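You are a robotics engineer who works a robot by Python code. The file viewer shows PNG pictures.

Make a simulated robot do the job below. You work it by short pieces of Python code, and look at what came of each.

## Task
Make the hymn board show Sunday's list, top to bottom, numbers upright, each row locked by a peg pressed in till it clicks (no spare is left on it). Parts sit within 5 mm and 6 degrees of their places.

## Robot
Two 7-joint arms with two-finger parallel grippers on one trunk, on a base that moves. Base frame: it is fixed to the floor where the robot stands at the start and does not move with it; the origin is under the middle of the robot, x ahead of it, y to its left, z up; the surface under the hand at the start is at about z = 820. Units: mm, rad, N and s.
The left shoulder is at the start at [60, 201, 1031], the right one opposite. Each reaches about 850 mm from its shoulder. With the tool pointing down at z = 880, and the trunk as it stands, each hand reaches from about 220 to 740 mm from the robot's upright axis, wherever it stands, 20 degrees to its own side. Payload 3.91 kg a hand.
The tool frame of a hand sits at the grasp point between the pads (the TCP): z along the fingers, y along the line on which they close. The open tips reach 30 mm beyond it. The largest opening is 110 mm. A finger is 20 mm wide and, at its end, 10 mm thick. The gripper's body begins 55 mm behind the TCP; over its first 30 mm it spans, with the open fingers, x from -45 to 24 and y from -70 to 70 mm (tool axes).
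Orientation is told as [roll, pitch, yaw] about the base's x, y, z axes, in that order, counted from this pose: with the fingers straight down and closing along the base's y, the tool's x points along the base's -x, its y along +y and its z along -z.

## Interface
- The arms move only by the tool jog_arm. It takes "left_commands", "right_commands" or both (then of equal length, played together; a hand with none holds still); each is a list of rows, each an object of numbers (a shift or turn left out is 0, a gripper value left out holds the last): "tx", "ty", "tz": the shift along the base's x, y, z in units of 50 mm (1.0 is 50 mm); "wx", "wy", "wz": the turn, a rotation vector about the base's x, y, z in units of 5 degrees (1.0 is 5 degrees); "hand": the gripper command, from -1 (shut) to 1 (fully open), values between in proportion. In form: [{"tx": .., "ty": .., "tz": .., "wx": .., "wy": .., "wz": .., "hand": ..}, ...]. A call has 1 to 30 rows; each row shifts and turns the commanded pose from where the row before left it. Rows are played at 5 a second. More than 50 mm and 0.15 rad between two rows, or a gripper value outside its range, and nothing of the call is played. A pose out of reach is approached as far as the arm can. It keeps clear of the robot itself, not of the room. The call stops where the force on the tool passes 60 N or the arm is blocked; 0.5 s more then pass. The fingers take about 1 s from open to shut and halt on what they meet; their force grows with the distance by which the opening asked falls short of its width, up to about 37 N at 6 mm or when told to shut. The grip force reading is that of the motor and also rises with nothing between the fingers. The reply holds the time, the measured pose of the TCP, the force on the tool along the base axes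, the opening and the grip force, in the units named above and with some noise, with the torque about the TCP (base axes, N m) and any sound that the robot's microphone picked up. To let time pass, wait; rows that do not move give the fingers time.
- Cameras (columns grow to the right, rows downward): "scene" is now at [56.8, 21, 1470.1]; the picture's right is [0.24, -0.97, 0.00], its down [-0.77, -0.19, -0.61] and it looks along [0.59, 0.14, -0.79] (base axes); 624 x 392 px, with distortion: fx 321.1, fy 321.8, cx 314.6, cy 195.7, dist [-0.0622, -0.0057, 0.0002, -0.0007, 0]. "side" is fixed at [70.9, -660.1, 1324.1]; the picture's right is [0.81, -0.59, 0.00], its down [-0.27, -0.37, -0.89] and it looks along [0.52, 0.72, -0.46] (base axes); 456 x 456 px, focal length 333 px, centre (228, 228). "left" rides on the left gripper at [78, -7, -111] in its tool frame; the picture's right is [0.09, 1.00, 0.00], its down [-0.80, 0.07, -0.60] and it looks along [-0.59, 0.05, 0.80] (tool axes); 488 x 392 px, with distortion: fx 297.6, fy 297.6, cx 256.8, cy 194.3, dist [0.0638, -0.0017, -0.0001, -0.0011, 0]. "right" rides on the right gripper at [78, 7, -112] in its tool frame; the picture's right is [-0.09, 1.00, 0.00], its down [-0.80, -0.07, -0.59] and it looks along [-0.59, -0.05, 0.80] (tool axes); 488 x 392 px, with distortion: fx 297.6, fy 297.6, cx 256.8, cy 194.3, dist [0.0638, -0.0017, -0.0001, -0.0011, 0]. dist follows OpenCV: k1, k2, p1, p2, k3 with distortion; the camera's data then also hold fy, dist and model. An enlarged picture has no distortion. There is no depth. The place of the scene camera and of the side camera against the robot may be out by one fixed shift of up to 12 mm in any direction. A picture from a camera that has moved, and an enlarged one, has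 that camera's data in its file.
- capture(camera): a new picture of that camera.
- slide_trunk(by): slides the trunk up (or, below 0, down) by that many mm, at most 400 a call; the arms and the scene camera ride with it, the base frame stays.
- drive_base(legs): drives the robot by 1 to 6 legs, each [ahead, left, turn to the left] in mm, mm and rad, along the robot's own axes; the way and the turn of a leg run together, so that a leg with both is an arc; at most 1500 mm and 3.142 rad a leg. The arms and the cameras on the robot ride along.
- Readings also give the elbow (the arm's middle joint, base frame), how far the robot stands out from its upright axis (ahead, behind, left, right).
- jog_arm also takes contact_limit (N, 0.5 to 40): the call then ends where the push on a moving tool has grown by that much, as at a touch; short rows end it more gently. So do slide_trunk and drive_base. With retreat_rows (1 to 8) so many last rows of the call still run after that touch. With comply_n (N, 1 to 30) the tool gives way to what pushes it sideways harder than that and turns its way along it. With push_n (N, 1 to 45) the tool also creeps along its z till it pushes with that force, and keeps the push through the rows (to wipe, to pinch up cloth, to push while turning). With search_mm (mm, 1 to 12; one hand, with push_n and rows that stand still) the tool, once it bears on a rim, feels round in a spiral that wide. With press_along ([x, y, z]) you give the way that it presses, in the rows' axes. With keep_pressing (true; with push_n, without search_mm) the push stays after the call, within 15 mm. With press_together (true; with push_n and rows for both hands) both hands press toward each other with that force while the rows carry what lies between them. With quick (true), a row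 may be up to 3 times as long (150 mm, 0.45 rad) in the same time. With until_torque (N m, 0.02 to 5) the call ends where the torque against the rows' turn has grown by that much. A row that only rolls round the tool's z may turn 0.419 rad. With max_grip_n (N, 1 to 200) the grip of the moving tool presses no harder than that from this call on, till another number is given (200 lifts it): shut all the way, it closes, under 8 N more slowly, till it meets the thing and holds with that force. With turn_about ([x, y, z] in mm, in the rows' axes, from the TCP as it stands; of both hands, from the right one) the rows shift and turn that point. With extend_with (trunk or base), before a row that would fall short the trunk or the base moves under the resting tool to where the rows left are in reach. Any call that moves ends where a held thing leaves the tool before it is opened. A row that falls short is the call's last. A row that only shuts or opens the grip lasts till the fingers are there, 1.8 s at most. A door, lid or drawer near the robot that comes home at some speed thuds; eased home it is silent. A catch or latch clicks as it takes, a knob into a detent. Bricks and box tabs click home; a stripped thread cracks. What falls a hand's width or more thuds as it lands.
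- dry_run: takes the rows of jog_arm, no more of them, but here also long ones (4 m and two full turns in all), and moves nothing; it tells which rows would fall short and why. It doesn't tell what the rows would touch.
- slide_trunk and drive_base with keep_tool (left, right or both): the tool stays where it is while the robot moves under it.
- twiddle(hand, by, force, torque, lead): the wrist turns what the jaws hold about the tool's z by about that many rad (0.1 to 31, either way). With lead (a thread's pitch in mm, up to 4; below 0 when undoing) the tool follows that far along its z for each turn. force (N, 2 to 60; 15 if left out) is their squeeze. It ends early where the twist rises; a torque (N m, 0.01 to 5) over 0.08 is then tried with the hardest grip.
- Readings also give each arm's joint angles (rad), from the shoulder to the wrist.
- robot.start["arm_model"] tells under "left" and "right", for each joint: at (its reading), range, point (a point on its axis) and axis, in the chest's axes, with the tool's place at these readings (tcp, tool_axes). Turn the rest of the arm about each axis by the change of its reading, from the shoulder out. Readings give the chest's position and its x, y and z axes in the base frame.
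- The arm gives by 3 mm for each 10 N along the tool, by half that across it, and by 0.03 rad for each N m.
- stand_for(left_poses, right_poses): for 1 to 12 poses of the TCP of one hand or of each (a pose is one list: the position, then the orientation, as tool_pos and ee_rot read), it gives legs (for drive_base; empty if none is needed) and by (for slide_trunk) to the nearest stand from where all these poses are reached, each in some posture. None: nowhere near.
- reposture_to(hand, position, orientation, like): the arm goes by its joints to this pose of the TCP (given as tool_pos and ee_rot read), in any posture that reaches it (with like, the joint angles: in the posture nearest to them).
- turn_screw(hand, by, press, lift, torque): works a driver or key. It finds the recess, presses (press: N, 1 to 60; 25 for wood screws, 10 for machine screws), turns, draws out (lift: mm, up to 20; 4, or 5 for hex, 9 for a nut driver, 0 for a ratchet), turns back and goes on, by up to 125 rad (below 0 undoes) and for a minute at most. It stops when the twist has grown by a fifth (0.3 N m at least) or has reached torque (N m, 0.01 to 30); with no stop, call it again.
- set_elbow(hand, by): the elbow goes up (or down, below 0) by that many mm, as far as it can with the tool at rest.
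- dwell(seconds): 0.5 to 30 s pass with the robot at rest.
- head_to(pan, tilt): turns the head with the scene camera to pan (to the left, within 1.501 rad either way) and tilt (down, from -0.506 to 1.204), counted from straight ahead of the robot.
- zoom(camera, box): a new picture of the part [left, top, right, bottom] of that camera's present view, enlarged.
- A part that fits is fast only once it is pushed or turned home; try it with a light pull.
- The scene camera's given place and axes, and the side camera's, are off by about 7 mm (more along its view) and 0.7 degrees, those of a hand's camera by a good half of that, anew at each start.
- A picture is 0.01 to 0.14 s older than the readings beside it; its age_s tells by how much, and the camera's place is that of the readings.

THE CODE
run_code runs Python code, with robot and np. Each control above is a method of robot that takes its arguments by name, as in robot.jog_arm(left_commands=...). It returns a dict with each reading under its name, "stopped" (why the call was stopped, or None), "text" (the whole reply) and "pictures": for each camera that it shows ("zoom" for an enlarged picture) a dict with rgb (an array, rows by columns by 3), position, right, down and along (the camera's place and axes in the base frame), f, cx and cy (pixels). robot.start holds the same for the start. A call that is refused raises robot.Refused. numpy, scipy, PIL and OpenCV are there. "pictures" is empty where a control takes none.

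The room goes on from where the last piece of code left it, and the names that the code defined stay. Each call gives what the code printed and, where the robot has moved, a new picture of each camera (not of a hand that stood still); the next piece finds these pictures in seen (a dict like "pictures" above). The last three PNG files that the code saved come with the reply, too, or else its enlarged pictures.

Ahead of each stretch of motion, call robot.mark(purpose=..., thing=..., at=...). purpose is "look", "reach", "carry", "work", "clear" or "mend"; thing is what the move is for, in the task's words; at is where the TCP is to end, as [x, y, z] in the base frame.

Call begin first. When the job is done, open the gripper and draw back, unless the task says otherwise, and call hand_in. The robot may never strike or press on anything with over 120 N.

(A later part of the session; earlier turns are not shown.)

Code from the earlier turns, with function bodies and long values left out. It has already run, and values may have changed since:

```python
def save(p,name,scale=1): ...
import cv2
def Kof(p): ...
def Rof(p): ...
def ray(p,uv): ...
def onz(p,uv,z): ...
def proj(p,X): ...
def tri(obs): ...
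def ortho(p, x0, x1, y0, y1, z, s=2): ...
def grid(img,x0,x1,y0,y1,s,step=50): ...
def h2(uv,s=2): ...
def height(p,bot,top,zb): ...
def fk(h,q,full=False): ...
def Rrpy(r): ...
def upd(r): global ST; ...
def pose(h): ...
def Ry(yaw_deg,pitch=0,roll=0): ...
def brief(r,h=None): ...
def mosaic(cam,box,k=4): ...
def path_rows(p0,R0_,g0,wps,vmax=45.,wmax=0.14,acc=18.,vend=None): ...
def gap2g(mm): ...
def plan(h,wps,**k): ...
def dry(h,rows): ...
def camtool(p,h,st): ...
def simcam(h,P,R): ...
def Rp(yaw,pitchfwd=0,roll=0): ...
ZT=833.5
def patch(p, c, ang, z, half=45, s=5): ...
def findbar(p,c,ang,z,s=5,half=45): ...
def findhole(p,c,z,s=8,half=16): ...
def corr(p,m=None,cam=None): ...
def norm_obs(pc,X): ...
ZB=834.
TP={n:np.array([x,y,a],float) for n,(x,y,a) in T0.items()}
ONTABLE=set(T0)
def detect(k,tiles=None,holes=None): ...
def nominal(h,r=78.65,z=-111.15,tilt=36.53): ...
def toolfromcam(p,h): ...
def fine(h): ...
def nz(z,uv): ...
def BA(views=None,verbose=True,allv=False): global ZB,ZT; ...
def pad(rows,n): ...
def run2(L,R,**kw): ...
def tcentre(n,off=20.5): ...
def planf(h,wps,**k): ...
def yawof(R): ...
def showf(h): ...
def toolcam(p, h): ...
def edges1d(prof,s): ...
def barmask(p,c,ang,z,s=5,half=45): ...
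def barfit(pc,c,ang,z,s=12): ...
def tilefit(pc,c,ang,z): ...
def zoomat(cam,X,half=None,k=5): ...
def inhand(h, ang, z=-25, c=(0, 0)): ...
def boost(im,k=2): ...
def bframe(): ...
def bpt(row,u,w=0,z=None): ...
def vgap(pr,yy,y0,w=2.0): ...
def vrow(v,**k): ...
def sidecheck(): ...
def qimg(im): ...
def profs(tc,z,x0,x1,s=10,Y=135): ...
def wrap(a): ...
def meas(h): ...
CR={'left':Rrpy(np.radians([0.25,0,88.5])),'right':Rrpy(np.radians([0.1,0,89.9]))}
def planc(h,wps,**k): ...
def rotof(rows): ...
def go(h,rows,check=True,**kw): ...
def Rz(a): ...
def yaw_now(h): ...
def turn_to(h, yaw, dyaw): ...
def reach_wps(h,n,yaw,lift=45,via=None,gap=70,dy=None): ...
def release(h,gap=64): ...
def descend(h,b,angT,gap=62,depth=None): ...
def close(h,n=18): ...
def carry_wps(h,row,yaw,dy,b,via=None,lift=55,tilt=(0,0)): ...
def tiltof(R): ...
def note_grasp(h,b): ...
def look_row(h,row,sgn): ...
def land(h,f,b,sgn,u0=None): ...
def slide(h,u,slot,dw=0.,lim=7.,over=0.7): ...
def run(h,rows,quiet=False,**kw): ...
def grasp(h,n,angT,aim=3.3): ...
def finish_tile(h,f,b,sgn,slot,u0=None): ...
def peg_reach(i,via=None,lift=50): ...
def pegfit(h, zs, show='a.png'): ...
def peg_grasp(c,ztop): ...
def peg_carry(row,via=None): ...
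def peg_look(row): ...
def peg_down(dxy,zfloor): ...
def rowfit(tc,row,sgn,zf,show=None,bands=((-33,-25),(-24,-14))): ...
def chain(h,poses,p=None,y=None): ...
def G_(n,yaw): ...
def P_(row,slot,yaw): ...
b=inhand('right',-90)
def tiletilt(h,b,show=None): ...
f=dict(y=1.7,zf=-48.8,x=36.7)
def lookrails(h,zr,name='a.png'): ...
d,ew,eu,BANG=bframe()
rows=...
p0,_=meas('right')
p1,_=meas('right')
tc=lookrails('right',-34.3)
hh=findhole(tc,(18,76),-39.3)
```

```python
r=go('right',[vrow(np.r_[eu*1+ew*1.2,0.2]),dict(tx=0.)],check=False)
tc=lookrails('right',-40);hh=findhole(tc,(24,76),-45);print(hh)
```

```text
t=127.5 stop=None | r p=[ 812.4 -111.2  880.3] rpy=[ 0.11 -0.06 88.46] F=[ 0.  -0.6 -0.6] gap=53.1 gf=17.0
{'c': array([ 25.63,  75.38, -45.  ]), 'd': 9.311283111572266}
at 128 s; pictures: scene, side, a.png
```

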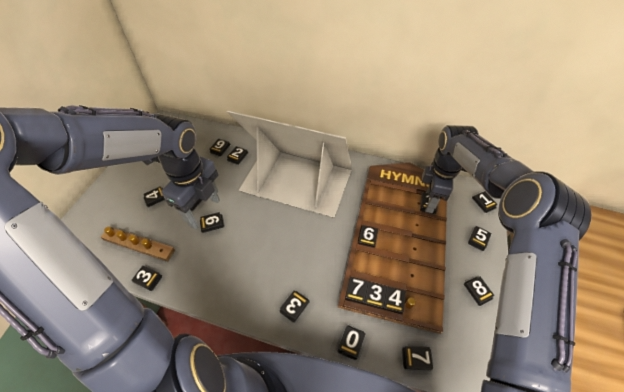

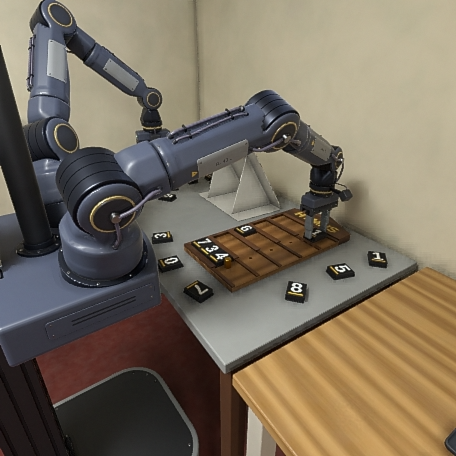

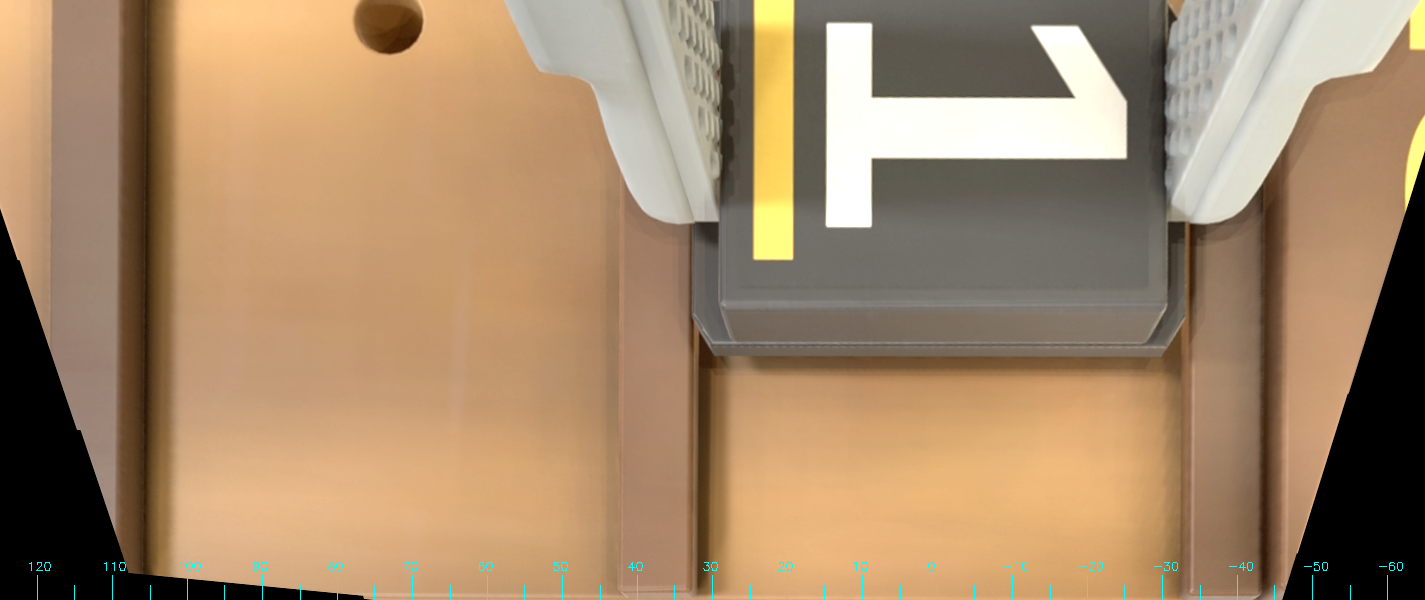

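```python
rows=[vrow(np.r_[eu*1+ew*0.6,-0.4]),vrow(np.r_[eu*1.5,-1.2]),vrow(np.r_[eu*1.8,-1.5]),vrow(np.r_[eu*1.5,-1.2])]+[vrow(np.r_[eu*0.9,-0.7])]*5
p0,_=meas('right');r=go('right',rows,check=False,contact_limit=3);p1,_=meas('right');print(p1-p0)
if p1[2]<877.3:
    u=-25.4+(p1-p0)[:2]@eu
    robot.mark(purpose='carry',thing='number tile 1 into the top row',at=bpt(1,126,0,ZB+39).tolist())
    slide('right',u,1)
    m=mosaic('right',[130,0,400,245],2.5);im,back=patch(toolcam(m,'right'),(0,0),0,b['z'],(60,85),4);save(boost(im,1.6),'a.png')
else: tc=lookrails('right',-40)
```

```text
t=129.6 stop=stopped in row 8 (right hand): the force on the tool changed by as much as was asked; the commanded pose now lies on the row's line, as far along as the tool got | r p=[ 813.  -103.   874.5] rpy=[ 0.23 -0.06 88.58] F=[-0.4 -0.3 -0.2] gap=53.1 gf=17.6
[ 0.15  7.82 -6.23]
t=136.1 stop=None | r p=[817.2  39.2 874.8] rpy=[ 0.23  0.06 88.58] F=[-1.3 -0.3  0. ] gap=53.1 gf=17.2
   slid to u 125.4 (home 126.0), lateral 0.8 dz 0.9 tilt [-0.06  0.23]
at 136 s; pictures: scene, right, side, a.png
```

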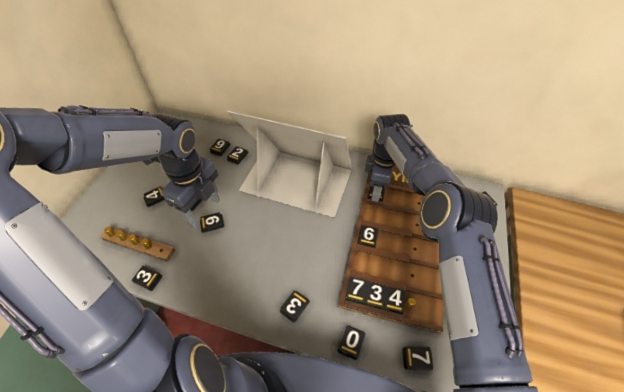

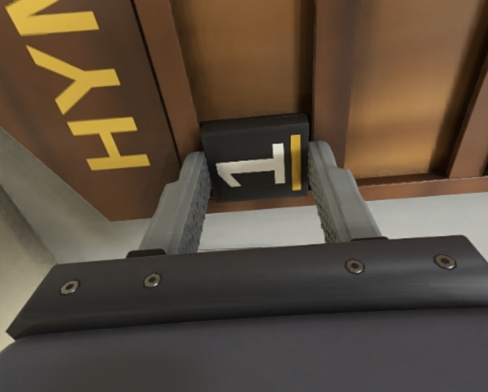

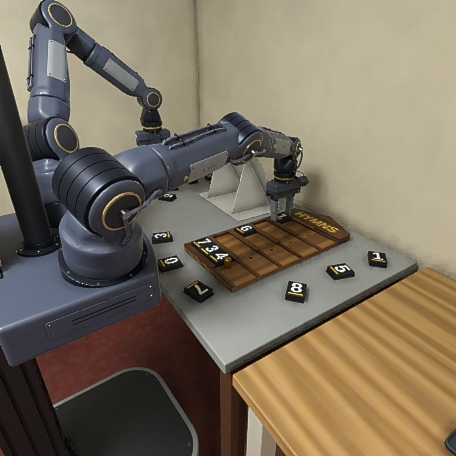

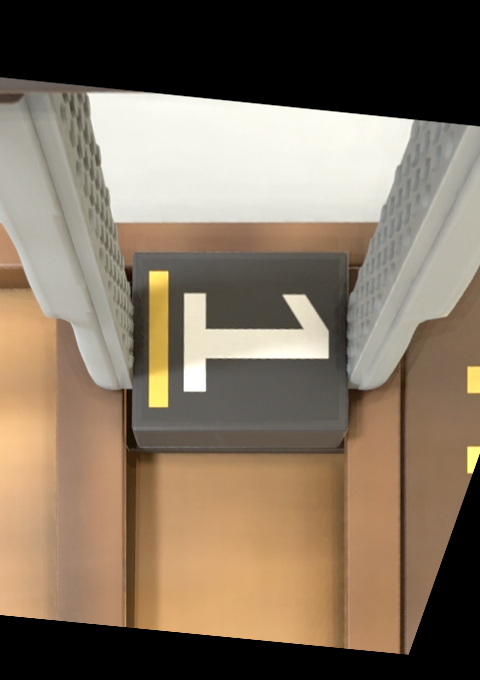

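```python
CR['right']=Rrpy(np.radians([0,0,88.6]))
up=[([815,35,930],88.6)]
print('3b 68',chain('right',up+[([600,20,930],75)]+G_('3b',68)+P_(2,1,-91.4)))
print('3b -112',chain('right',up+[([600,20,930],0)]+G_('3b',-112)+P_(2,1,88.6)))
print('3b 248',chain('right',up+[([600,20,930],150)]+G_('3b',248)+P_(2,1,88.6)))
print('7b',chain('right',up+[([700,-20,930],-91)]+G_('7b',-169)+P_(2,2,-91.4)))
print('0 -99',chain('right',up+[([700,-20,930],-91)]+G_('0',-99.4)+P_(3,2,-91.4)))
print('0 81',chain('right',up+[([700,-20,930],88)]+G_('0',80.6)+P_(3,2,88.6)))
print('5a -110',chain('right',up+[([700,-20,930],-91)]+G_('5a',-110.4)+P_(2,3,-91.4)))
print('8 -54',chain('right',up+[([700,-20,930],-91)]+G_('8',-53.6)+P_(3,3,-91.4)))
```

```text
3b 68 every row is in reach
3b -112 every row is in reach
3b 248 every row is in reach
7b every row is in reach
0 -99 every row is in reach
0 81 every row is in reach
5a -110 every row is in reach
8 -54 every row is in reach
at 136 s; pictures: scene, side
```

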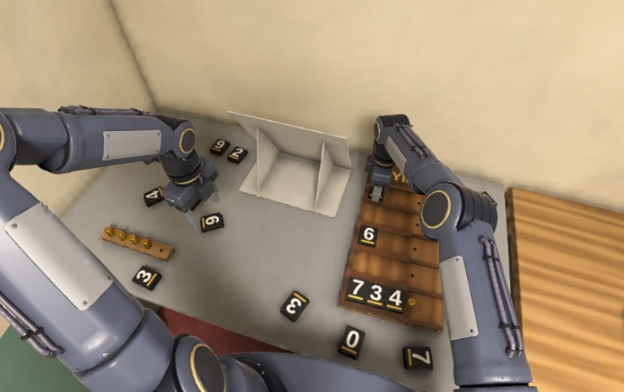

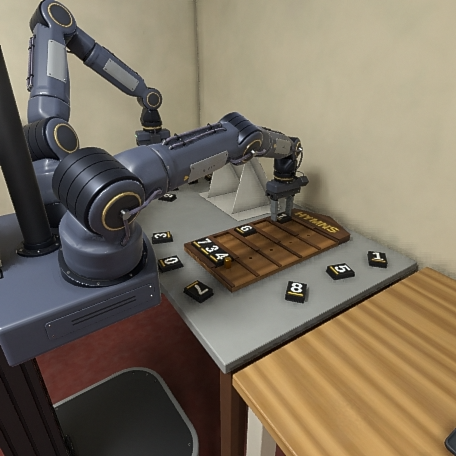

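```python
def fetch(h,n,angT,row,slot,via=None,via2=None,dy1=None,dy2=None,lift=45,name=''):
    yaw=wrap(TP[n][2]-angT);sgn=1 if angT<0 else -1
    robot.mark(purpose='reach',thing='number tile %s for row %d'%(n[0],row),at=[*tcentre(n),ZT+25])
    r=go(h,planc(h,reach_wps(h,n,yaw,via=via,dy=dy1,lift=lift))+[dict(tx=0.)]);showf(h)
    if r['stopped']: raise RuntimeError('stopped')
    b=grasp(h,n,angT)
    return bring(h,n,b,angT,row,slot,via2,dy2)
def bring(h,n,b,angT,row,slot,via2=None,dy2=None):
    sgn=1 if angT<0 else -1
    robot.mark(purpose='carry',thing='number tile %s into row %d'%(n[0],row),at=bpt(row,126-44*(slot-1),0,ZB+39).tolist())
    yaw=BANG+90*sgn;dy=wrap(yaw-yaw_now(h)) if dy2 is None else dy2
    rows=planc(h,carry_wps(h,row,yaw,dy,b,via=via2))+[dict(tx=0.)];print(len(rows))
    r=go(h,rows);showf(h)
    if r['stopped']: raise RuntimeError('stopped')
    b=inhand(h,angT);f=look_row(h,row,sgn);return b,f
def letgo(h,what):
    robot.mark(purpose='clear',thing=what,at=(pose(h)[0]+[0,0,45]).tolist());release(h)
letgo('right','number tile 1 in the top row')
b,f=fetch('right','3b',90,2,1,via=[[620,35,920]],via2=[[580,-20,925]])
```

```text
t=141.4 stop=None | r p=[448.1 181.8 872.6] rpy=[ 0.    0.23 68.07] F=[-0.3  0.1  0.4] gap=70.4 gf=0.1
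   fine [447.61 181.63 872.27] [-0.02  0.21 67.91] q [-0.904, 1.145, -0.037, 1.789, -0.387, 0.517, 0.061] chest z 1136.9
   in hand: centre [ 1.75 -0.6 ] ang 90.15 depth -9.05
   implied ZT 833.4
t=142.6 stop=None | r p=[448.4 182.4 861.2] rpy=[ 0.    0.46 68.01] F=[-0.2  0.3  0.5] gap=61.8 gf=0.0
   in hand: centre [-0.51  0.01] ang 90.10 depth 3.35
t=143.6 stop=None | r p=[448.8 182.4 861.6] rpy=[ 0.    0.34 68.53] F=[0.4 0.3 1.9] gap=53.2 gf=16.8
   in hand: centre [-0.11  0.06] ang 90.06 depth 3.81
28
t=149.4 stop=None | r p=[ 735.1 -121.2  886.6] rpy=[ -0.06   0.11 -91.5 ] F=[-0.5 -0.1 -0.1] gap=53.2 gf=17.2
   fine [ 735.   -121.4   886.14] [  0.05   0.23 -91.58] q [-0.372, 1.185, -0.677, 1.243, 0.361, 0.866, 1.421] chest z 1135.7
   in hand: centre [-0.06  0.05] ang 90.06 depth 3.73
   edges [(-119, -117.4), (-43, -41.9), (43, 43.2), (-119, -117.4), (-43, -41.9), (43, 43.2)]
   row {'y': 0.6, 'zf': -51.13, 'res': 0.07} world says y -0.1 zf -50.3 x -35.8 holes [([-36.7, -75.7], 9.5), ([-37.1, 76.4], 9.0)] own [-37.31   0.34] tile tilt [-0.28  0.05] yaw [ -0.     0.17 -91.54]
at 149 s; pictures: scene, right, side, a.png
```

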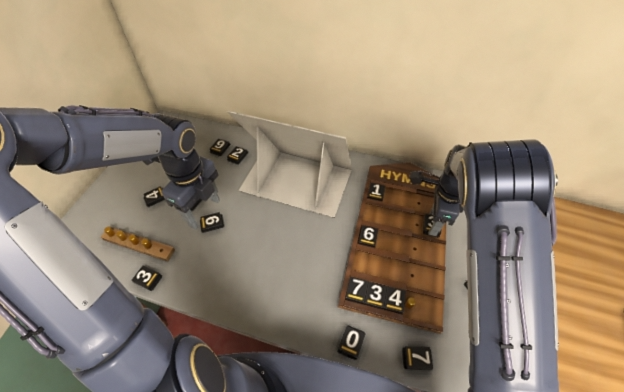

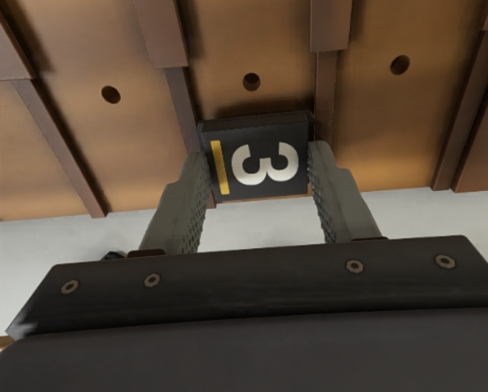

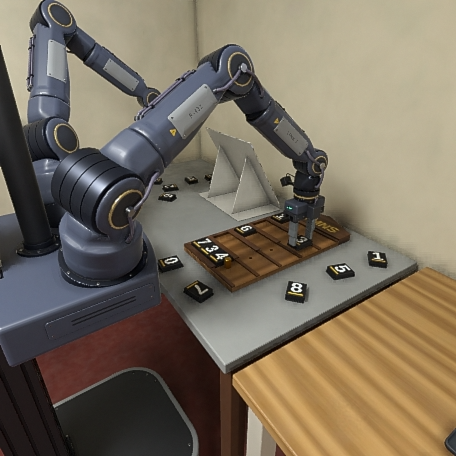

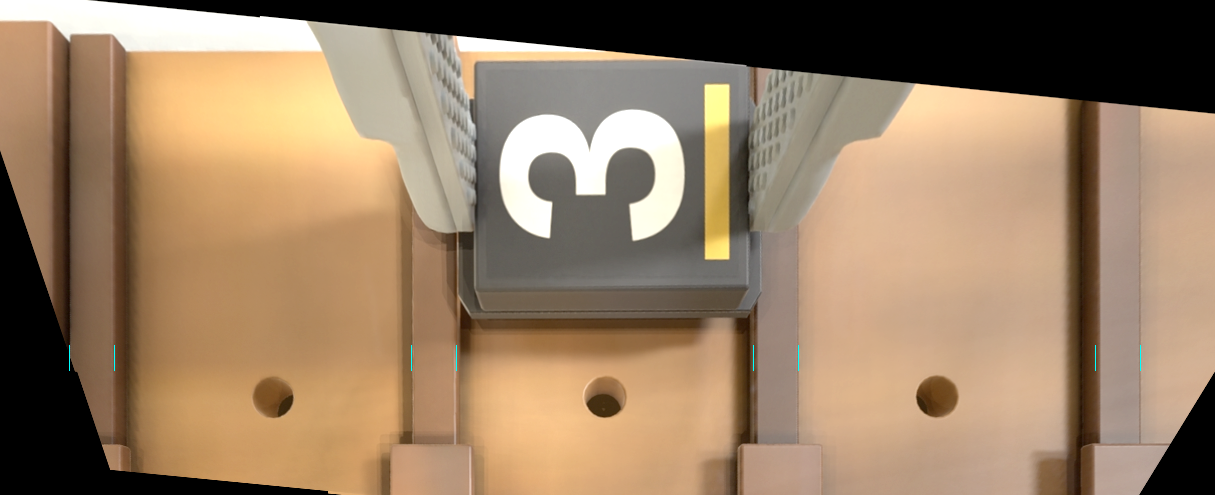

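```python
def land(h,f,b,sgn,u0=None,row=None):
    d,ew,eu,BANG=bframe();M=Rz(yaw_now(h))
    e=f['y']-b['centre'][1];gap=(b['z']-14)-f['zf']
    u0=-sgn*(f['x']-b['centre'][0]) if u0 is None else u0
    if abs(e)>0.7 and row:
        # first part of the slant, above the rails; then look again
        lat=(M@np.array([0,e*0.65,0]))[:2];dz=max(0.5,gap-7.5)
        p0,_=meas(h);go(h,[vrow(np.r_[eu*2+lat*.5,-dz*.4]),vrow(np.r_[eu*3+lat*.5,-dz*.6]),dict(tx=0.)],check=False);p1,_=meas(h)
        m=mosaic(h,[0,20,488,200],3);g=rowfit(toolcam(m,h),row,sgn,f['zf']+dz);print('   again',g)
        if abs(g['zf']-f['zf']-dz)>2: raise RuntimeError('row fit')
        e=g['y']-b['centre'][1];gap=(b['z']-14)-g['zf'];u0+=(p1-p0)[:2]@eu
    lat=(M@np.array([0,e*0.7,0]))[:2];du=-17-u0
    rows=[vrow(np.r_[eu*du*.15+lat*.6,-gap*.15]),vrow(np.r_[eu*du*.27+lat*.4,-gap*.26]),vrow(np.r_[eu*du*.26,-gap*.24]),vrow(np.r_[eu*du*.17,-gap*.15]),vrow(np.r_[eu*du*.1,-gap*.09])]+[vrow(np.r_[eu*0.9,-0.7])]*5
    p0,_=meas(h);r=go(h,rows,check=False,contact_limit=2.0);p1,_=meas(h)
    u=u0+(p1-p0)[:2]@eu;print('   landed: dz %.1f of %.1f, u %.1f, lateral %.1f of %.1f'%((p1-p0)[2],-gap,u,(p1-p0)[:2]@ew,lat@ew))
    return u,(p1-p0)[2]+gap
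def finish_tile(h,f,b,sgn,row,slot,u0=None,over=0.9):
    u,e=land(h,f,b,sgn,u0=u0,row=row)
    if abs(e)>2.8: raise RuntimeError('landed at a wrong height')
    u1=slide(h,u,slot,over=over)
    m=mosaic(h,[130,0,400,245],2.5);im,back=patch(toolcam(m,h),(0,0),0,b['z'],(60,85),4);save(boost(im,1.4),'a.png');return u1
f['x']=-37.1;f['y']=0.5
finish_tile('right',f,b,-1,2,1,over=-28)
```

```text
t=151.7 stop=stopped in row 9 (right hand): the force on the tool changed by as much as was asked; the commanded pose now lies on the row's line, as far along as the tool got | r p=[ 736.  -101.7  877.3] rpy=[  0.06   0.23 -91.39] F=[-1.3  0.5  2.6] gap=53.2 gf=17.0
   landed: dz -9.3 of -10.9, u -16.8, lateral 0.1 of 0.3
t=157.0 stop=None | r p=[739.1  12.9 876.7] rpy=[  0.17   0.17 -91.56] F=[ 0.3 -1.   1.8] gap=53.2 gf=17.3
   slid to u 97.2 (home 126.0), lateral 0.5 dz -0.4 tilt [-0.24 -0.14]
at 157 s; pictures: scene, right, side, a.png
```

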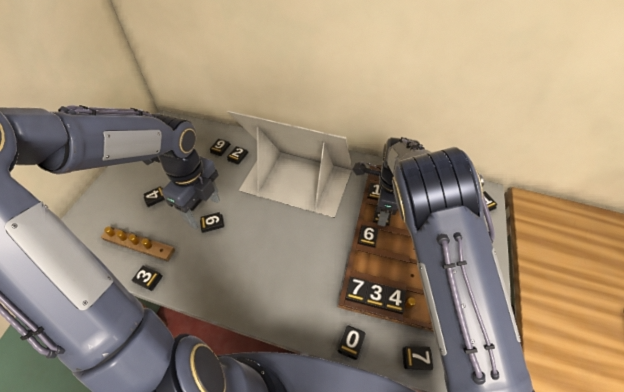

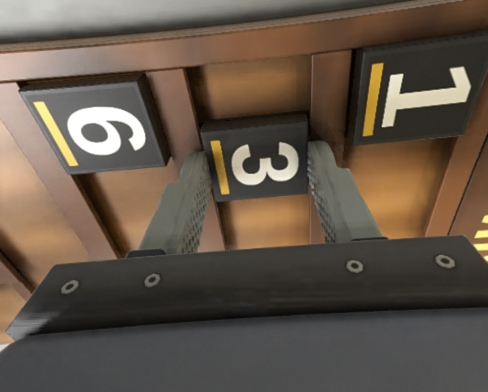

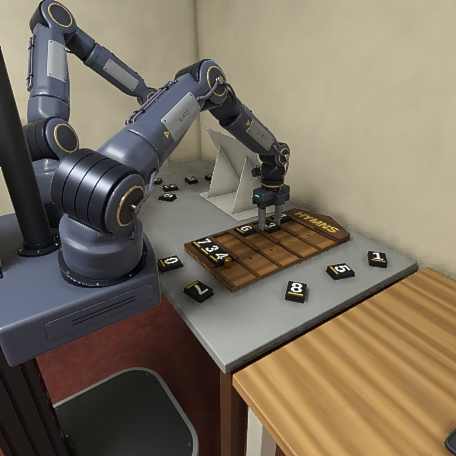

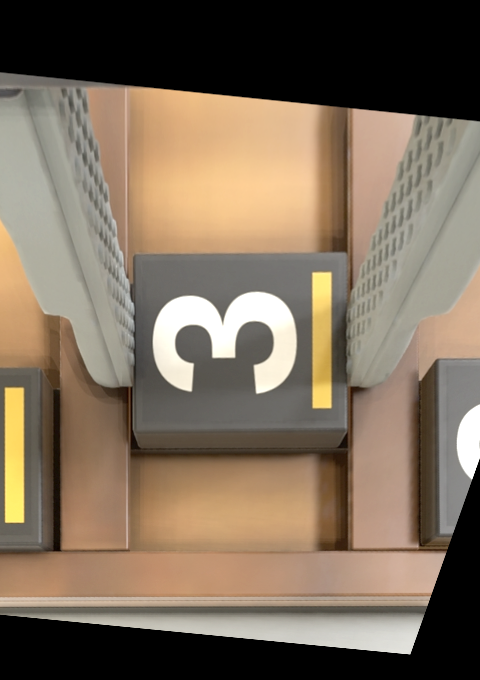

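```python
letgo('right','number tile 3 in the second row')
b,f=fetch('right','7b',90,2,2,lift=50)
```

```text
t=161.1 stop=None | r p=[ 400.9 -111.1  875.4] rpy=[   0.11   -0.17 -169.02] F=[ 0.8  0.5 -0.9] gap=70.2 gf=0.0
   fine [ 399.46 -111.19  873.62] [   0.19   -0.14 -169.18] q [-0.372, 0.792, -0.325, 2.51, 0.963, -0.145, 2.124] chest z 1134.3
   in hand: centre [ 1.26 -2.53] ang 90.14 depth -11.58
   implied ZT 832.9
t=162.0 stop=None | r p=[ 398.4 -106.4  858.9] rpy=[   0.17    0.   -169.14] F=[ 0.3  0.3 -0.3] gap=62.3 gf=0.0
   in hand: centre [-0.43  1.03] ang 90.10 depth 4.56
t=162.8 stop=None | r p=[ 398.1 -108.3  858.9] rpy=[  -0.29   -0.11 -169.19] F=[-0.7  0.5 -0.2] gap=53.1 gf=17.0
   in hand: centre [ 0.26 -0.07] ang 90.12 depth 5.55
18
t=166.8 stop=None | r p=[ 734.8 -121.3  884.4] rpy=[ -0.11   0.   -91.5 ] F=[-0.9 -0.4  0. ] gap=53.0 gf=16.8
   fine [ 734.   -121.06  885.97] [  0.01  -0.01 -91.58] q [-0.37, 1.189, -0.674, 1.243, 0.353, 0.862, 1.426] chest z 1135.9
   in hand: centre [ 0.21 -0.06] ang 90.14 depth 5.43
   edges [(-119, -118.2), (-43, -42.2), (43, 43.3), (-119, -118.1), (-43, -42.2), (43, 43.3)]
   row {'y': 0.55, 'zf': -49.13, 'res': 0.15} world says y 0.6 zf -49.1 x -35.7 holes [([-36.7, -75.7], 9.5), ([-36.7, 76.4], 9.0)] own [-37.18   0.33] tile tilt [ 0.04 -0.17] yaw [ -0.05  -0.01 -91.54]
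at 167 s; pictures: scene, right, side, a.png
```

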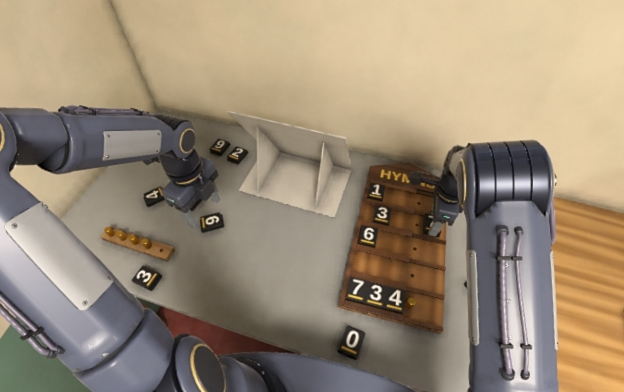

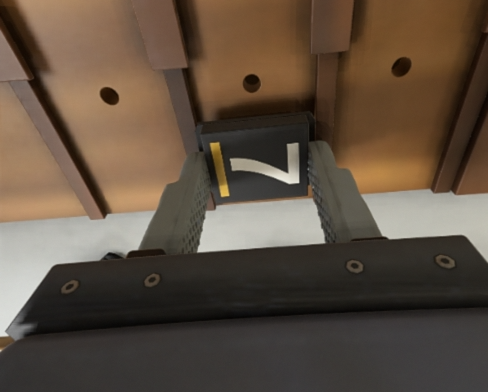

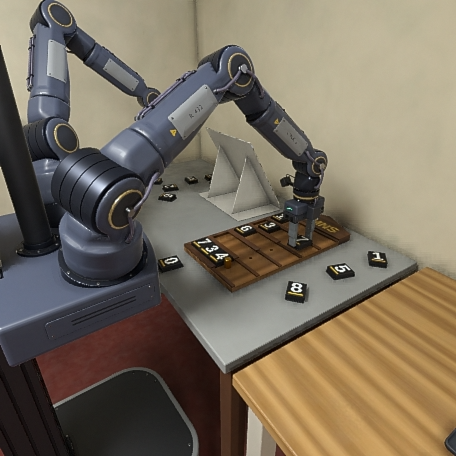

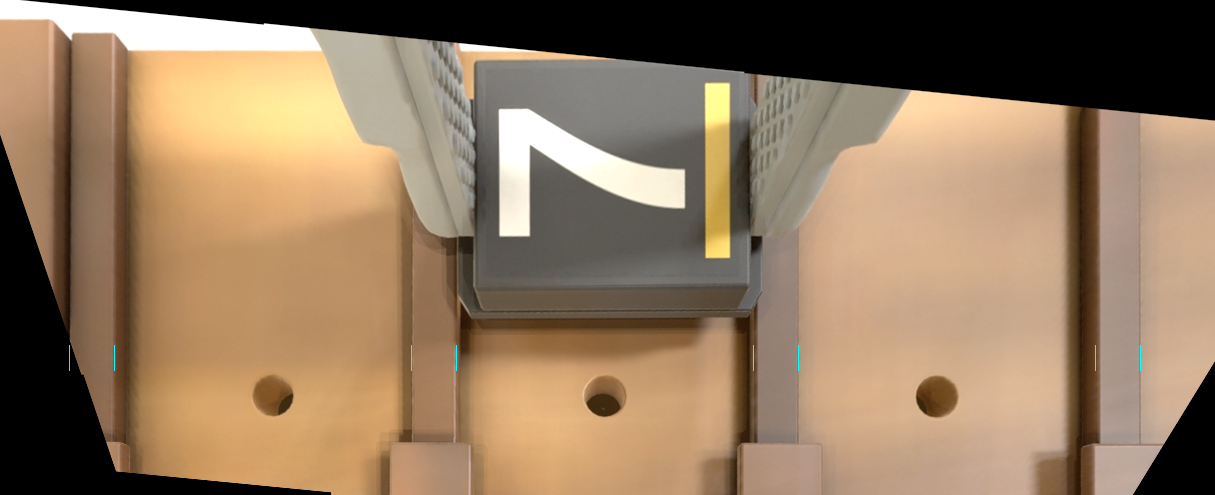

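```python
f['x']=-37.0;f['y']=0.45
finish_tile('right',f,b,-1,2,2)
```

```text
t=168.9 stop=stopped in row 7 (right hand): the force on the tool changed by as much as was asked; the commanded pose now lies on the row's line, as far along as the tool got | r p=[ 736.5 -102.9  874.2] rpy=[ -0.11   0.   -91.5 ] F=[ 0.7 -0.5  0.2] gap=53.0 gf=16.6
   landed: dz -11.1 of -10.6, u -19.0, lateral 1.7 of 0.4
t=170.7 stop=stopped in row 5 (right hand): the force on the tool changed by as much as was asked; the commanded pose now lies on the row's line, as far along as the tool got | r p=[737.2 -80.8 875.5] rpy=[  0.23  -0.86 -91.5 ] F=[-0.5 -1.7  0.9] gap=53.0 gf=16.4
   slid to u 2.6 (home 82.0), lateral -0.2 dz 0.9 tilt [-0.76 -0.37]
at 171 s; pictures: scene, right, side, a.png
```

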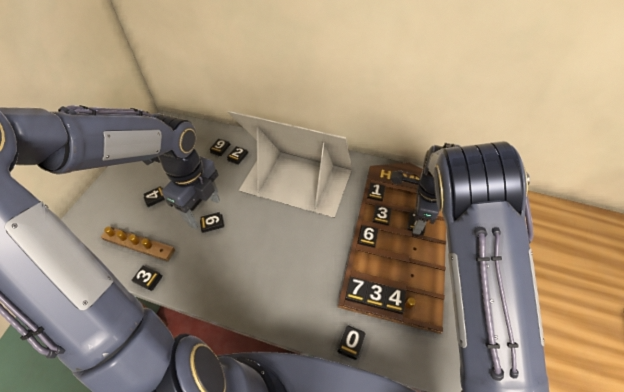

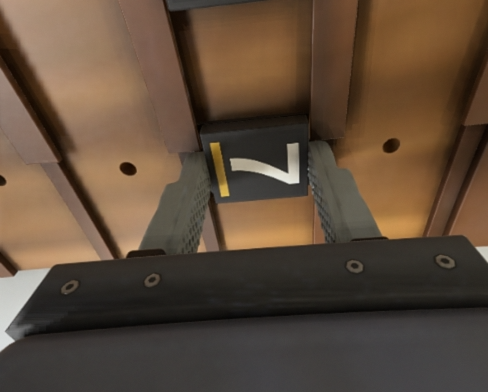

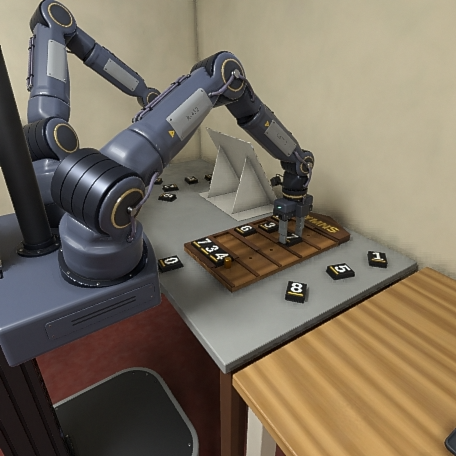

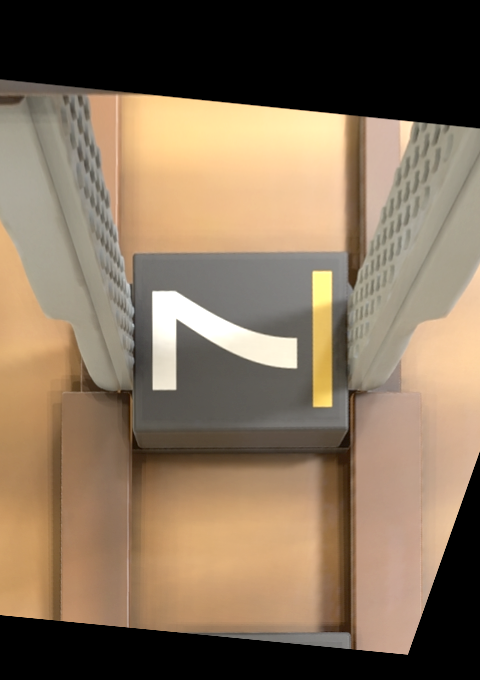

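```python
robot.mark(purpose='mend',thing='number tile 7 in the second row',at=bpt(2,82,0,ZB+40).tolist())
d,ew,eu,BANG=bframe()
go('right',[dict(hand=gap2g(59)),vrow(np.r_[-eu*0.8,1.8]),dict(tx=0.)],check=False);b=inhand('right',90)
if 2.2<30+b['z']<4.6:
    close('right');b=inhand('right',90);note_grasp('right',b)
    if 30+b['z']<5.0:
        u=2.4-b['centre'][0]
        robot.mark(purpose='carry',thing='number tile 7 into row 2',at=bpt(2,82,0,ZB+40).tolist())
        slide('right',u,2,over=1.0)
        m=mosaic('right',[130,0,400,245],2.5);im,back=patch(toolcam(m,'right'),(0,0),0,b['z'],(60,85),4);save(boost(im,1.4),'a.png')
```

```text
t=172.5 stop=None | r p=[735.9 -83.3 877.2] rpy=[  0.46  -0.29 -91.33] F=[-0.3  0.1 -0.5] gap=59.1 gf=0.1
   in hand: centre [-0.16  0.19] ang 90.22 depth 2.72
t=173.3 stop=None | r p=[736.2 -83.1 876.7] rpy=[  0.06  -0.4  -91.33] F=[0.6 0.1 0.1] gap=53.1 gf=15.5
   in hand: centre [-0.46 -0.16] ang 90.24 depth 3.33
t=177.1 stop=None | r p=[738.6  -4.7 876.6] rpy=[  0.17  -0.57 -91.39] F=[-1.5 -3.3  0.3] gap=53.1 gf=18.0
   slid to u 80.5 (home 82.0), lateral -0.5 dz -0.7 tilt [-0.19  0.11]
at 177 s; pictures: scene, right, side, a.png
```

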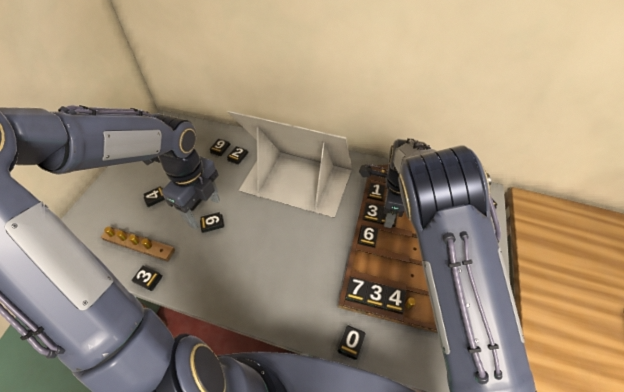

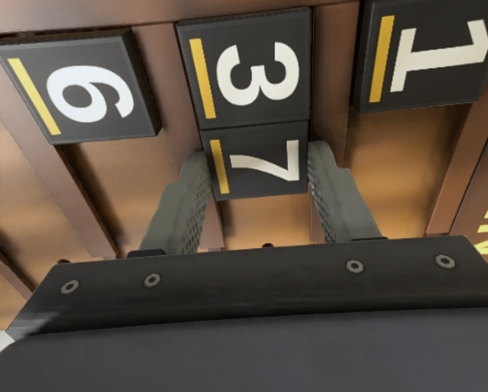

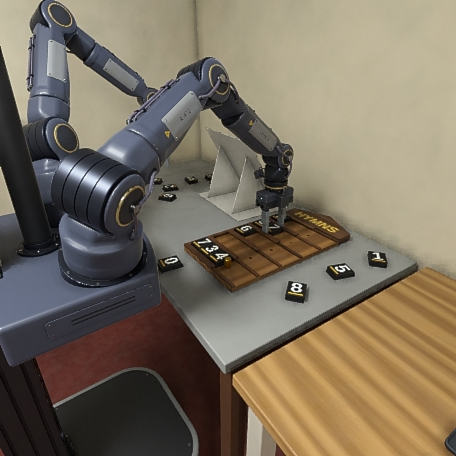

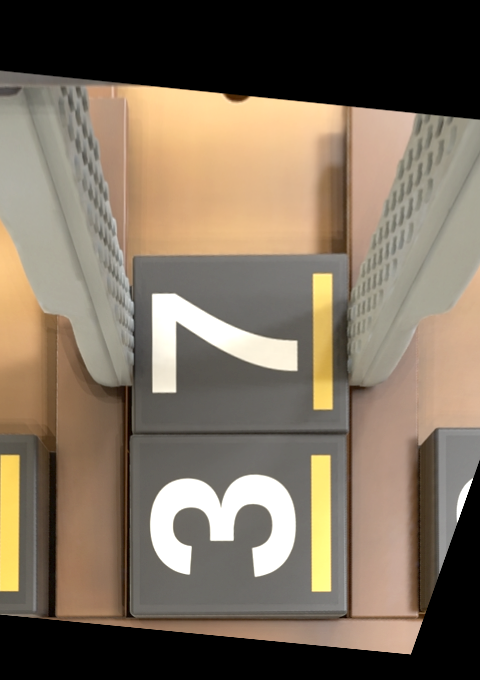

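```python
def grasp(h,n,angT,aim=None):
    aim=aim or (3.1 if h=='right' else 2.9)
    b=inhand(h,angT,z=-40)
    if b is None or np.abs(b['centre']).max()>7 or abs(wrap(b['ang']-angT))>4: raise RuntimeError('tile not as expected')
    print('   implied ZT %.1f'%(meas(h)[0][2]+b['z']))
    descend(h,b,angT,depth=aim);b=inhand(h,angT);hi=4.1 if h=='right' else 4.5
    for k in range(2):
        dp=30+b['z']
        if dp>hi or dp<2.4: go(h,[dict(tz=(dp-3.4)/50),dict(tx=0.)],check=False);b=inhand(h,angT)
    if not 2.3<30+b['z']<hi+0.2: raise RuntimeError('depth')
    close(h);b=inhand(h,angT);note_grasp(h,b);ONTABLE.discard(n);return b
CR['right']=Rrpy(np.radians([0.05,-0.1,-91.45]))
letgo('right','number tile 7 in the second row')
b,f=fetch('right','5a',90,2,3)
```

```text
t=181.0 stop=None | r p=[ 742.9 -259.5  874.9] rpy=[   0.29   -0.17 -110.64] F=[-1.1 -0.8  0.4] gap=70.2 gf=0.0
   fine [ 742.03 -258.63  875.17] [   0.25   -0.26 -110.66] q [-0.117, 1.171, -0.721, 1.131, 0.391, 0.908, 1.503] chest z 1135.9
   in hand: centre [ 1.21 -0.69] ang 90.23 depth -12.24
   implied ZT 832.8
t=182.0 stop=None | r p=[ 741.  -259.9  859. ] rpy=[   0.11   -0.34 -110.12] F=[0.1 0.9 0.6] gap=62.0 gf=0.1
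   in hand: centre [-0.18  0.45] ang 89.79 depth 3.99
t=183.0 stop=None | r p=[ 741.1 -259.6  859.5] rpy=[   0.11   -0.46 -110.12] F=[ 0.5 -0.4  1.3] gap=53.1 gf=17.5
   in hand: centre [ 0.05 -0.21] ang 90.22 depth 3.97
10
t=185.4 stop=None | r p=[ 734.6 -120.   887.7] rpy=[  0.06  -0.23 -91.5 ] F=[0.6 0.2 0.6] gap=53.1 gf=17.6
   fine [ 733.88 -119.82  886.67] [  0.02  -0.31 -91.6 ] q [-0.372, 1.183, -0.665, 1.244, 0.339, 0.862, 1.438] chest z 1136.0
   in hand: centre [ 0.06 -0.21] ang 90.21 depth 3.97
   edges [(-119, -117.8), (-43, -41.8), (43, 44.0), (-119, -117.7), (-43, -41.8), (43, 43.8)]
   row {'y': 1.08, 'zf': -51.02, 'res': 0.11} world says y 0.8 zf -51.1 x -34.5 holes [([-35.5, -75.3], 9.5), ([-35.5, 77.0], 9.0)] own None tile tilt [0.17 0.06] yaw [  0.04  -0.27 -91.55]
at 185 s; pictures: scene, right, side, a.png
```

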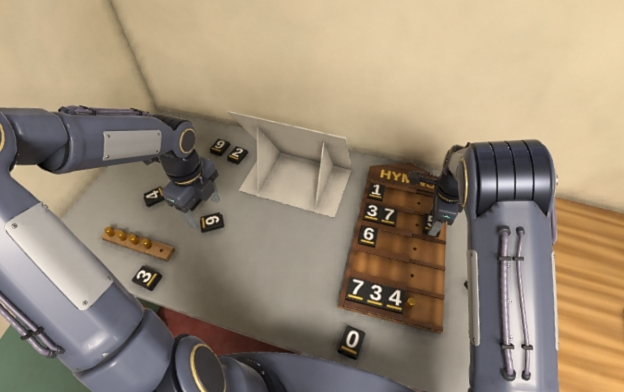

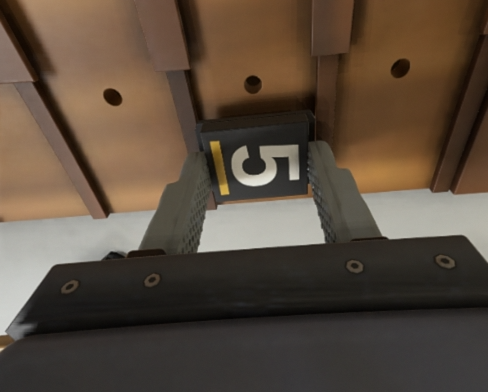

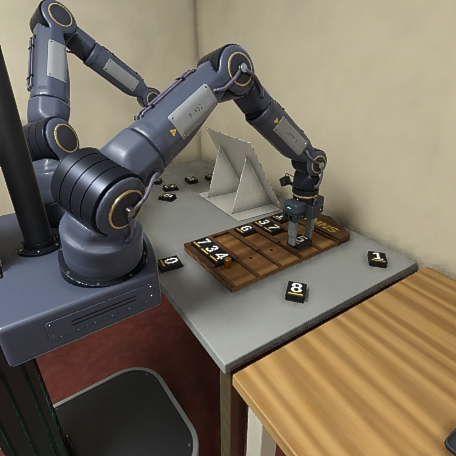

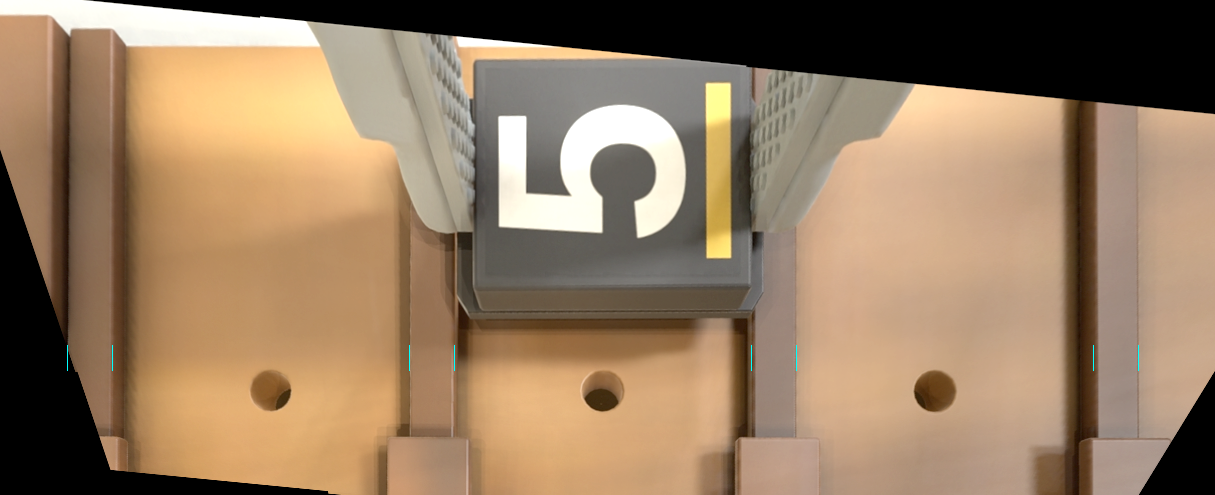

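```python
f['x']=-35.6
finish_tile('right',f,b,-1,2,3)
```

```text
t=186.4 stop=None | r p=[ 735.6 -115.8  881.8] rpy=[  0.06  -0.23 -91.5 ] F=[ 0.6 -0.4 -0.9] gap=53.1 gf=16.7
   edges [(-119, -118.1), (-43, -41.9), (43, 43.8), (-119, -117.9), (-43, -41.9), (43, 43.8)]
   again {'y': 0.91, 'zf': -47.36, 'res': 0.08}
t=188.7 stop=stopped in row 9 (right hand): the force on the tool changed by as much as was asked; the commanded pose now lies on the row's line, as far along as the tool got | r p=[ 737.5 -101.   874.6] rpy=[ -0.06  -0.23 -91.39] F=[-0.2  0.   0.2] gap=53.1 gf=17.2
   landed: dz -7.5 of -7.3, u -16.2, lateral 1.5 of 0.8
t=191.6 stop=None | r p=[739.7 -49.1 876.9] rpy=[  0.    -0.63 -91.5 ] F=[ 0.  -6.4  0.5] gap=53.1 gf=17.1
   slid to u 35.1 (home 38.0), lateral 0.6 dz 1.8 tilt [-0.17  0.14]
at 192 s; pictures: scene, right, side, a.png
```

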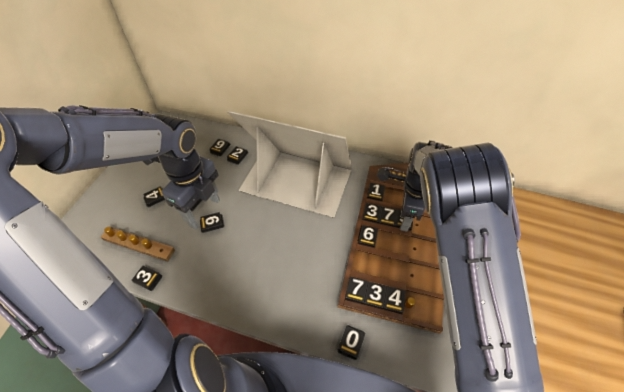

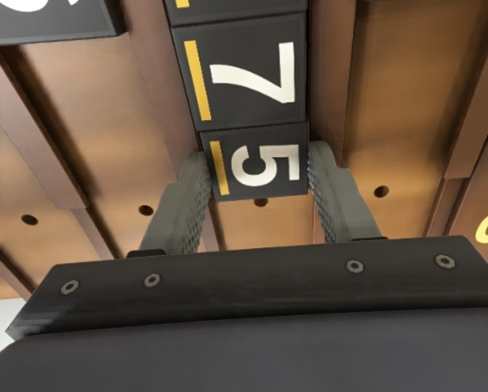

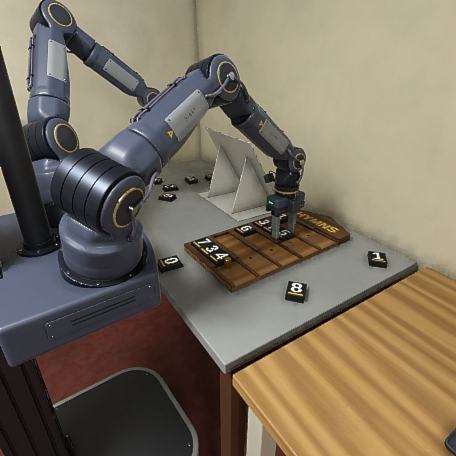

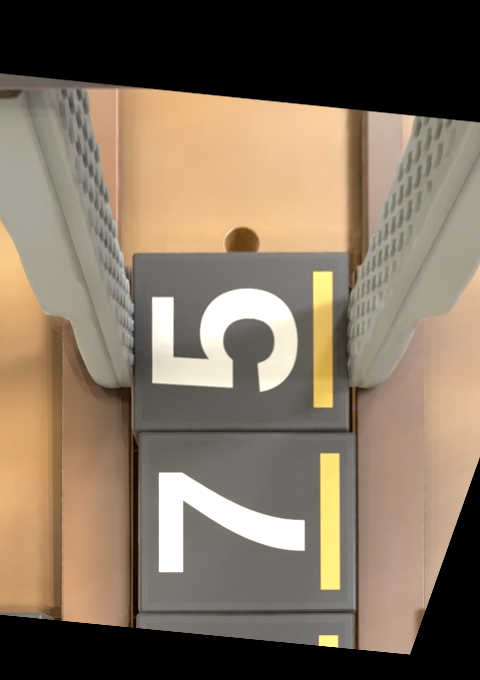

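```python
def uhome(slot): return 125.8-45*(slot-1)
def slide(h,u,slot,dw=0.,lim=7.,over=0.7):
    d,ew,eu,BANG=bframe();L=uhome(slot)-u+over
    n=max(1,int(np.ceil((L-7-6.5)/11)));rows=[vrow(np.r_[eu*2.5+ew*dw,-0.2]),vrow(eu*4.5)]+[vrow(eu*(L-13.5)/n)]*n+[vrow(eu*3),vrow(eu*2),vrow(eu*1.5)]
    p0,_=meas(h);r=go(h,rows,check=False,contact_limit=lim,comply_n=2);p1,R=meas(h)
    u1=u+(p1-p0)[:2]@eu;print('   slid to u %.1f (home %.1f), lateral %.1f dz %.1f'%(u1,uhome(slot),(p1-p0)[:2]@ew,(p1-p0)[2]),'tilt',tiltof(R));return u1
CR['right']=Rrpy(np.radians([0.05,-0.25,-91.5]))
letgo('right','number tile 5 in the second row')
b,f=fetch('right','0',90,3,2,lift=50)
```

```text
t=196.7 stop=None | r p=[396.5  38.  870.9] rpy=[  0.34  -0.17 -99.29] F=[-0.2  0.4 -0.2] gap=70.1 gf=0.1
   fine [398.42  39.26 868.86] [  0.3   -0.03 -99.39] q [-1.045, 1.035, -0.382, 2.293, 0.656, 0.129, 1.866] chest z 1136.6
   in hand: centre [1.18 2.4 ] ang 90.02 depth -5.96
   implied ZT 833.9
t=197.4 stop=None | r p=[402.1  38.2 861.5] rpy=[  0.34  -0.17 -99.35] F=[0.  0.2 0. ] gap=62.2 gf=0.1
   in hand: centre [ 1.22 -0.71] ang 90.12 depth 0.77
t=197.9 stop=None | r p=[401.4  40.2 860.4] rpy=[  0.34  -0.17 -99.35] F=[-0.5  0.  -0.5] gap=62.2 gf=0.0
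   in hand: centre [ 1.61 -0.39] ang 90.11 depth 1.89
t=198.6 stop=None | r p=[400.2  40.6 859.4] rpy=[  0.34  -0.17 -99.35] F=[-0.5  0.  -0.1] gap=62.2 gf=0.0
   in hand: centre [ 2.38 -0.72] ang 90.11 depth 4.56
Traceback (most recent call last):
  File "code73", line 10, in <module>
    b,f=fetch('right','0',90,3,2,lift=50)
        ~~~~~^^^^^^^^^^^^^^^^^^^^^^^^^^^^
  File "code66", line 7, in fetch
    b=grasp(h,n,angT)
  File "code71", line 11, in grasp
    if not 2.3<30+b['z']<hi+0.2: raise RuntimeError('depth')
                                 ^^^^^^^^^^^^^^^^^^^^^^^^^^^
RuntimeError: depth
at 199 s; pictures: scene, right, side, 723_zoom.png, 725_zoom.png, 727_zoom.png
```

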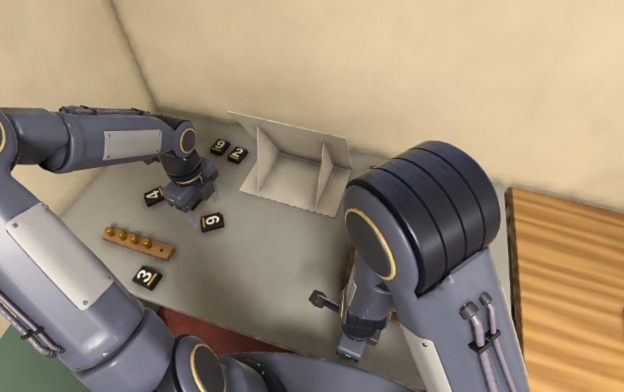

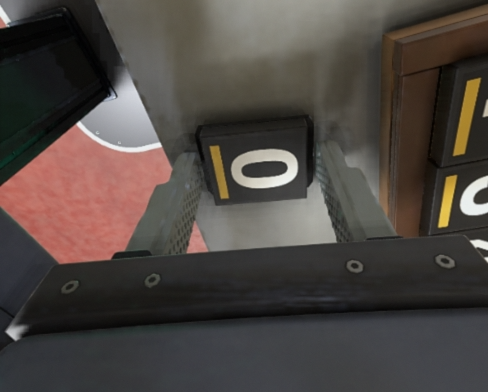

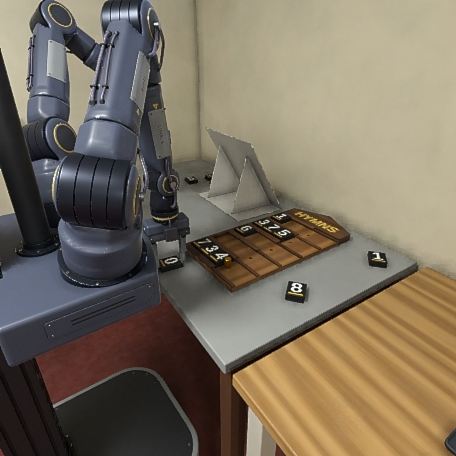

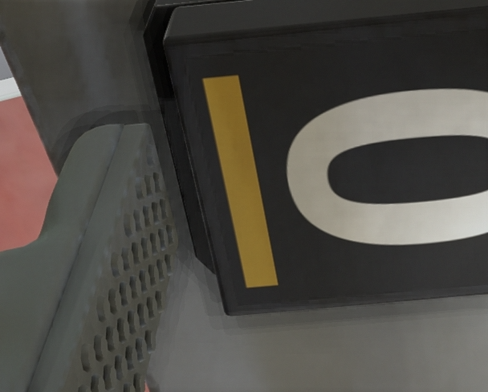

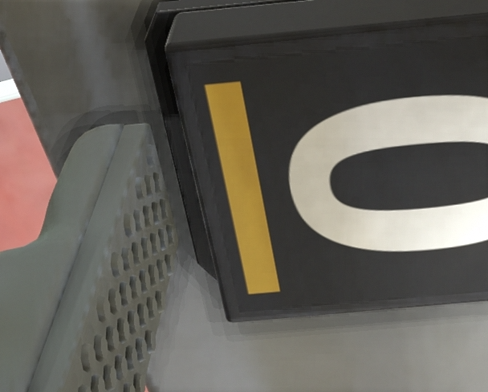

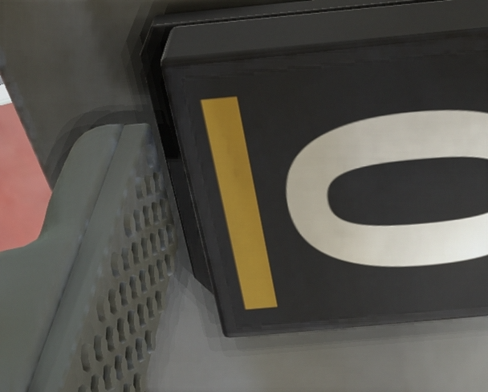

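```python
go('right',[dict(tz=1.0/50),dict(tx=0.)],check=False);b=inhand('right',90)
if 2.3<30+b['z']<4.4:
    close('right');b=inhand('right',90);note_grasp('right',b);ONTABLE.discard('0')
    if 30+b['z']<5.1: b,f=bring('right','0',b,90,3,2)
```

```text
t=199.4 stop=None | r p=[401.7  38.4 859.1] rpy=[  0.34  -0.17 -99.35] F=[-0.2 -0.3  0. ] gap=62.2 gf=0.1
   in hand: centre [1.89 0.23] ang 90.11 depth 4.09
t=200.7 stop=None | r p=[402.1  38.8 859.4] rpy=[  0.11  -0.17 -99.29] F=[-0.9 -0.1  1.8] gap=53.0 gf=17.7
   in hand: centre [ 2.13 -0.17] ang 90.12 depth 3.47
15
t=203.9 stop=None | r p=[ 659.5 -120.2  886.7] rpy=[  0.29   0.   -91.39] F=[-0.5  0.   0.1] gap=53.0 gf=18.2
   fine [ 658.3  -120.51  888.  ] [  0.24   0.02 -91.54] q [-0.452, 1.042, -0.654, 1.604, 0.34, 0.653, 1.393] chest z 1136.5
   in hand: centre [ 2.06 -0.16] ang 90.13 depth 3.51
   edges [(-119, -118.1), (-43, -42.2), (43, 43.2), (-119, -118.2), (-43, -42.2), (43, 43.2)]
   row {'y': 0.47, 'zf': -51.7, 'res': 0.19} world says y 0.1 zf -51.2 x -36.8 holes [([-38.4, -75.9], 9.5), ([-38.5, 76.1], 8.9)] own [-38.67   0.28] tile tilt [ 0.14 -0.16] yaw [  0.26   0.01 -91.47]
at 204 s; pictures: scene, right, side, a.png
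```

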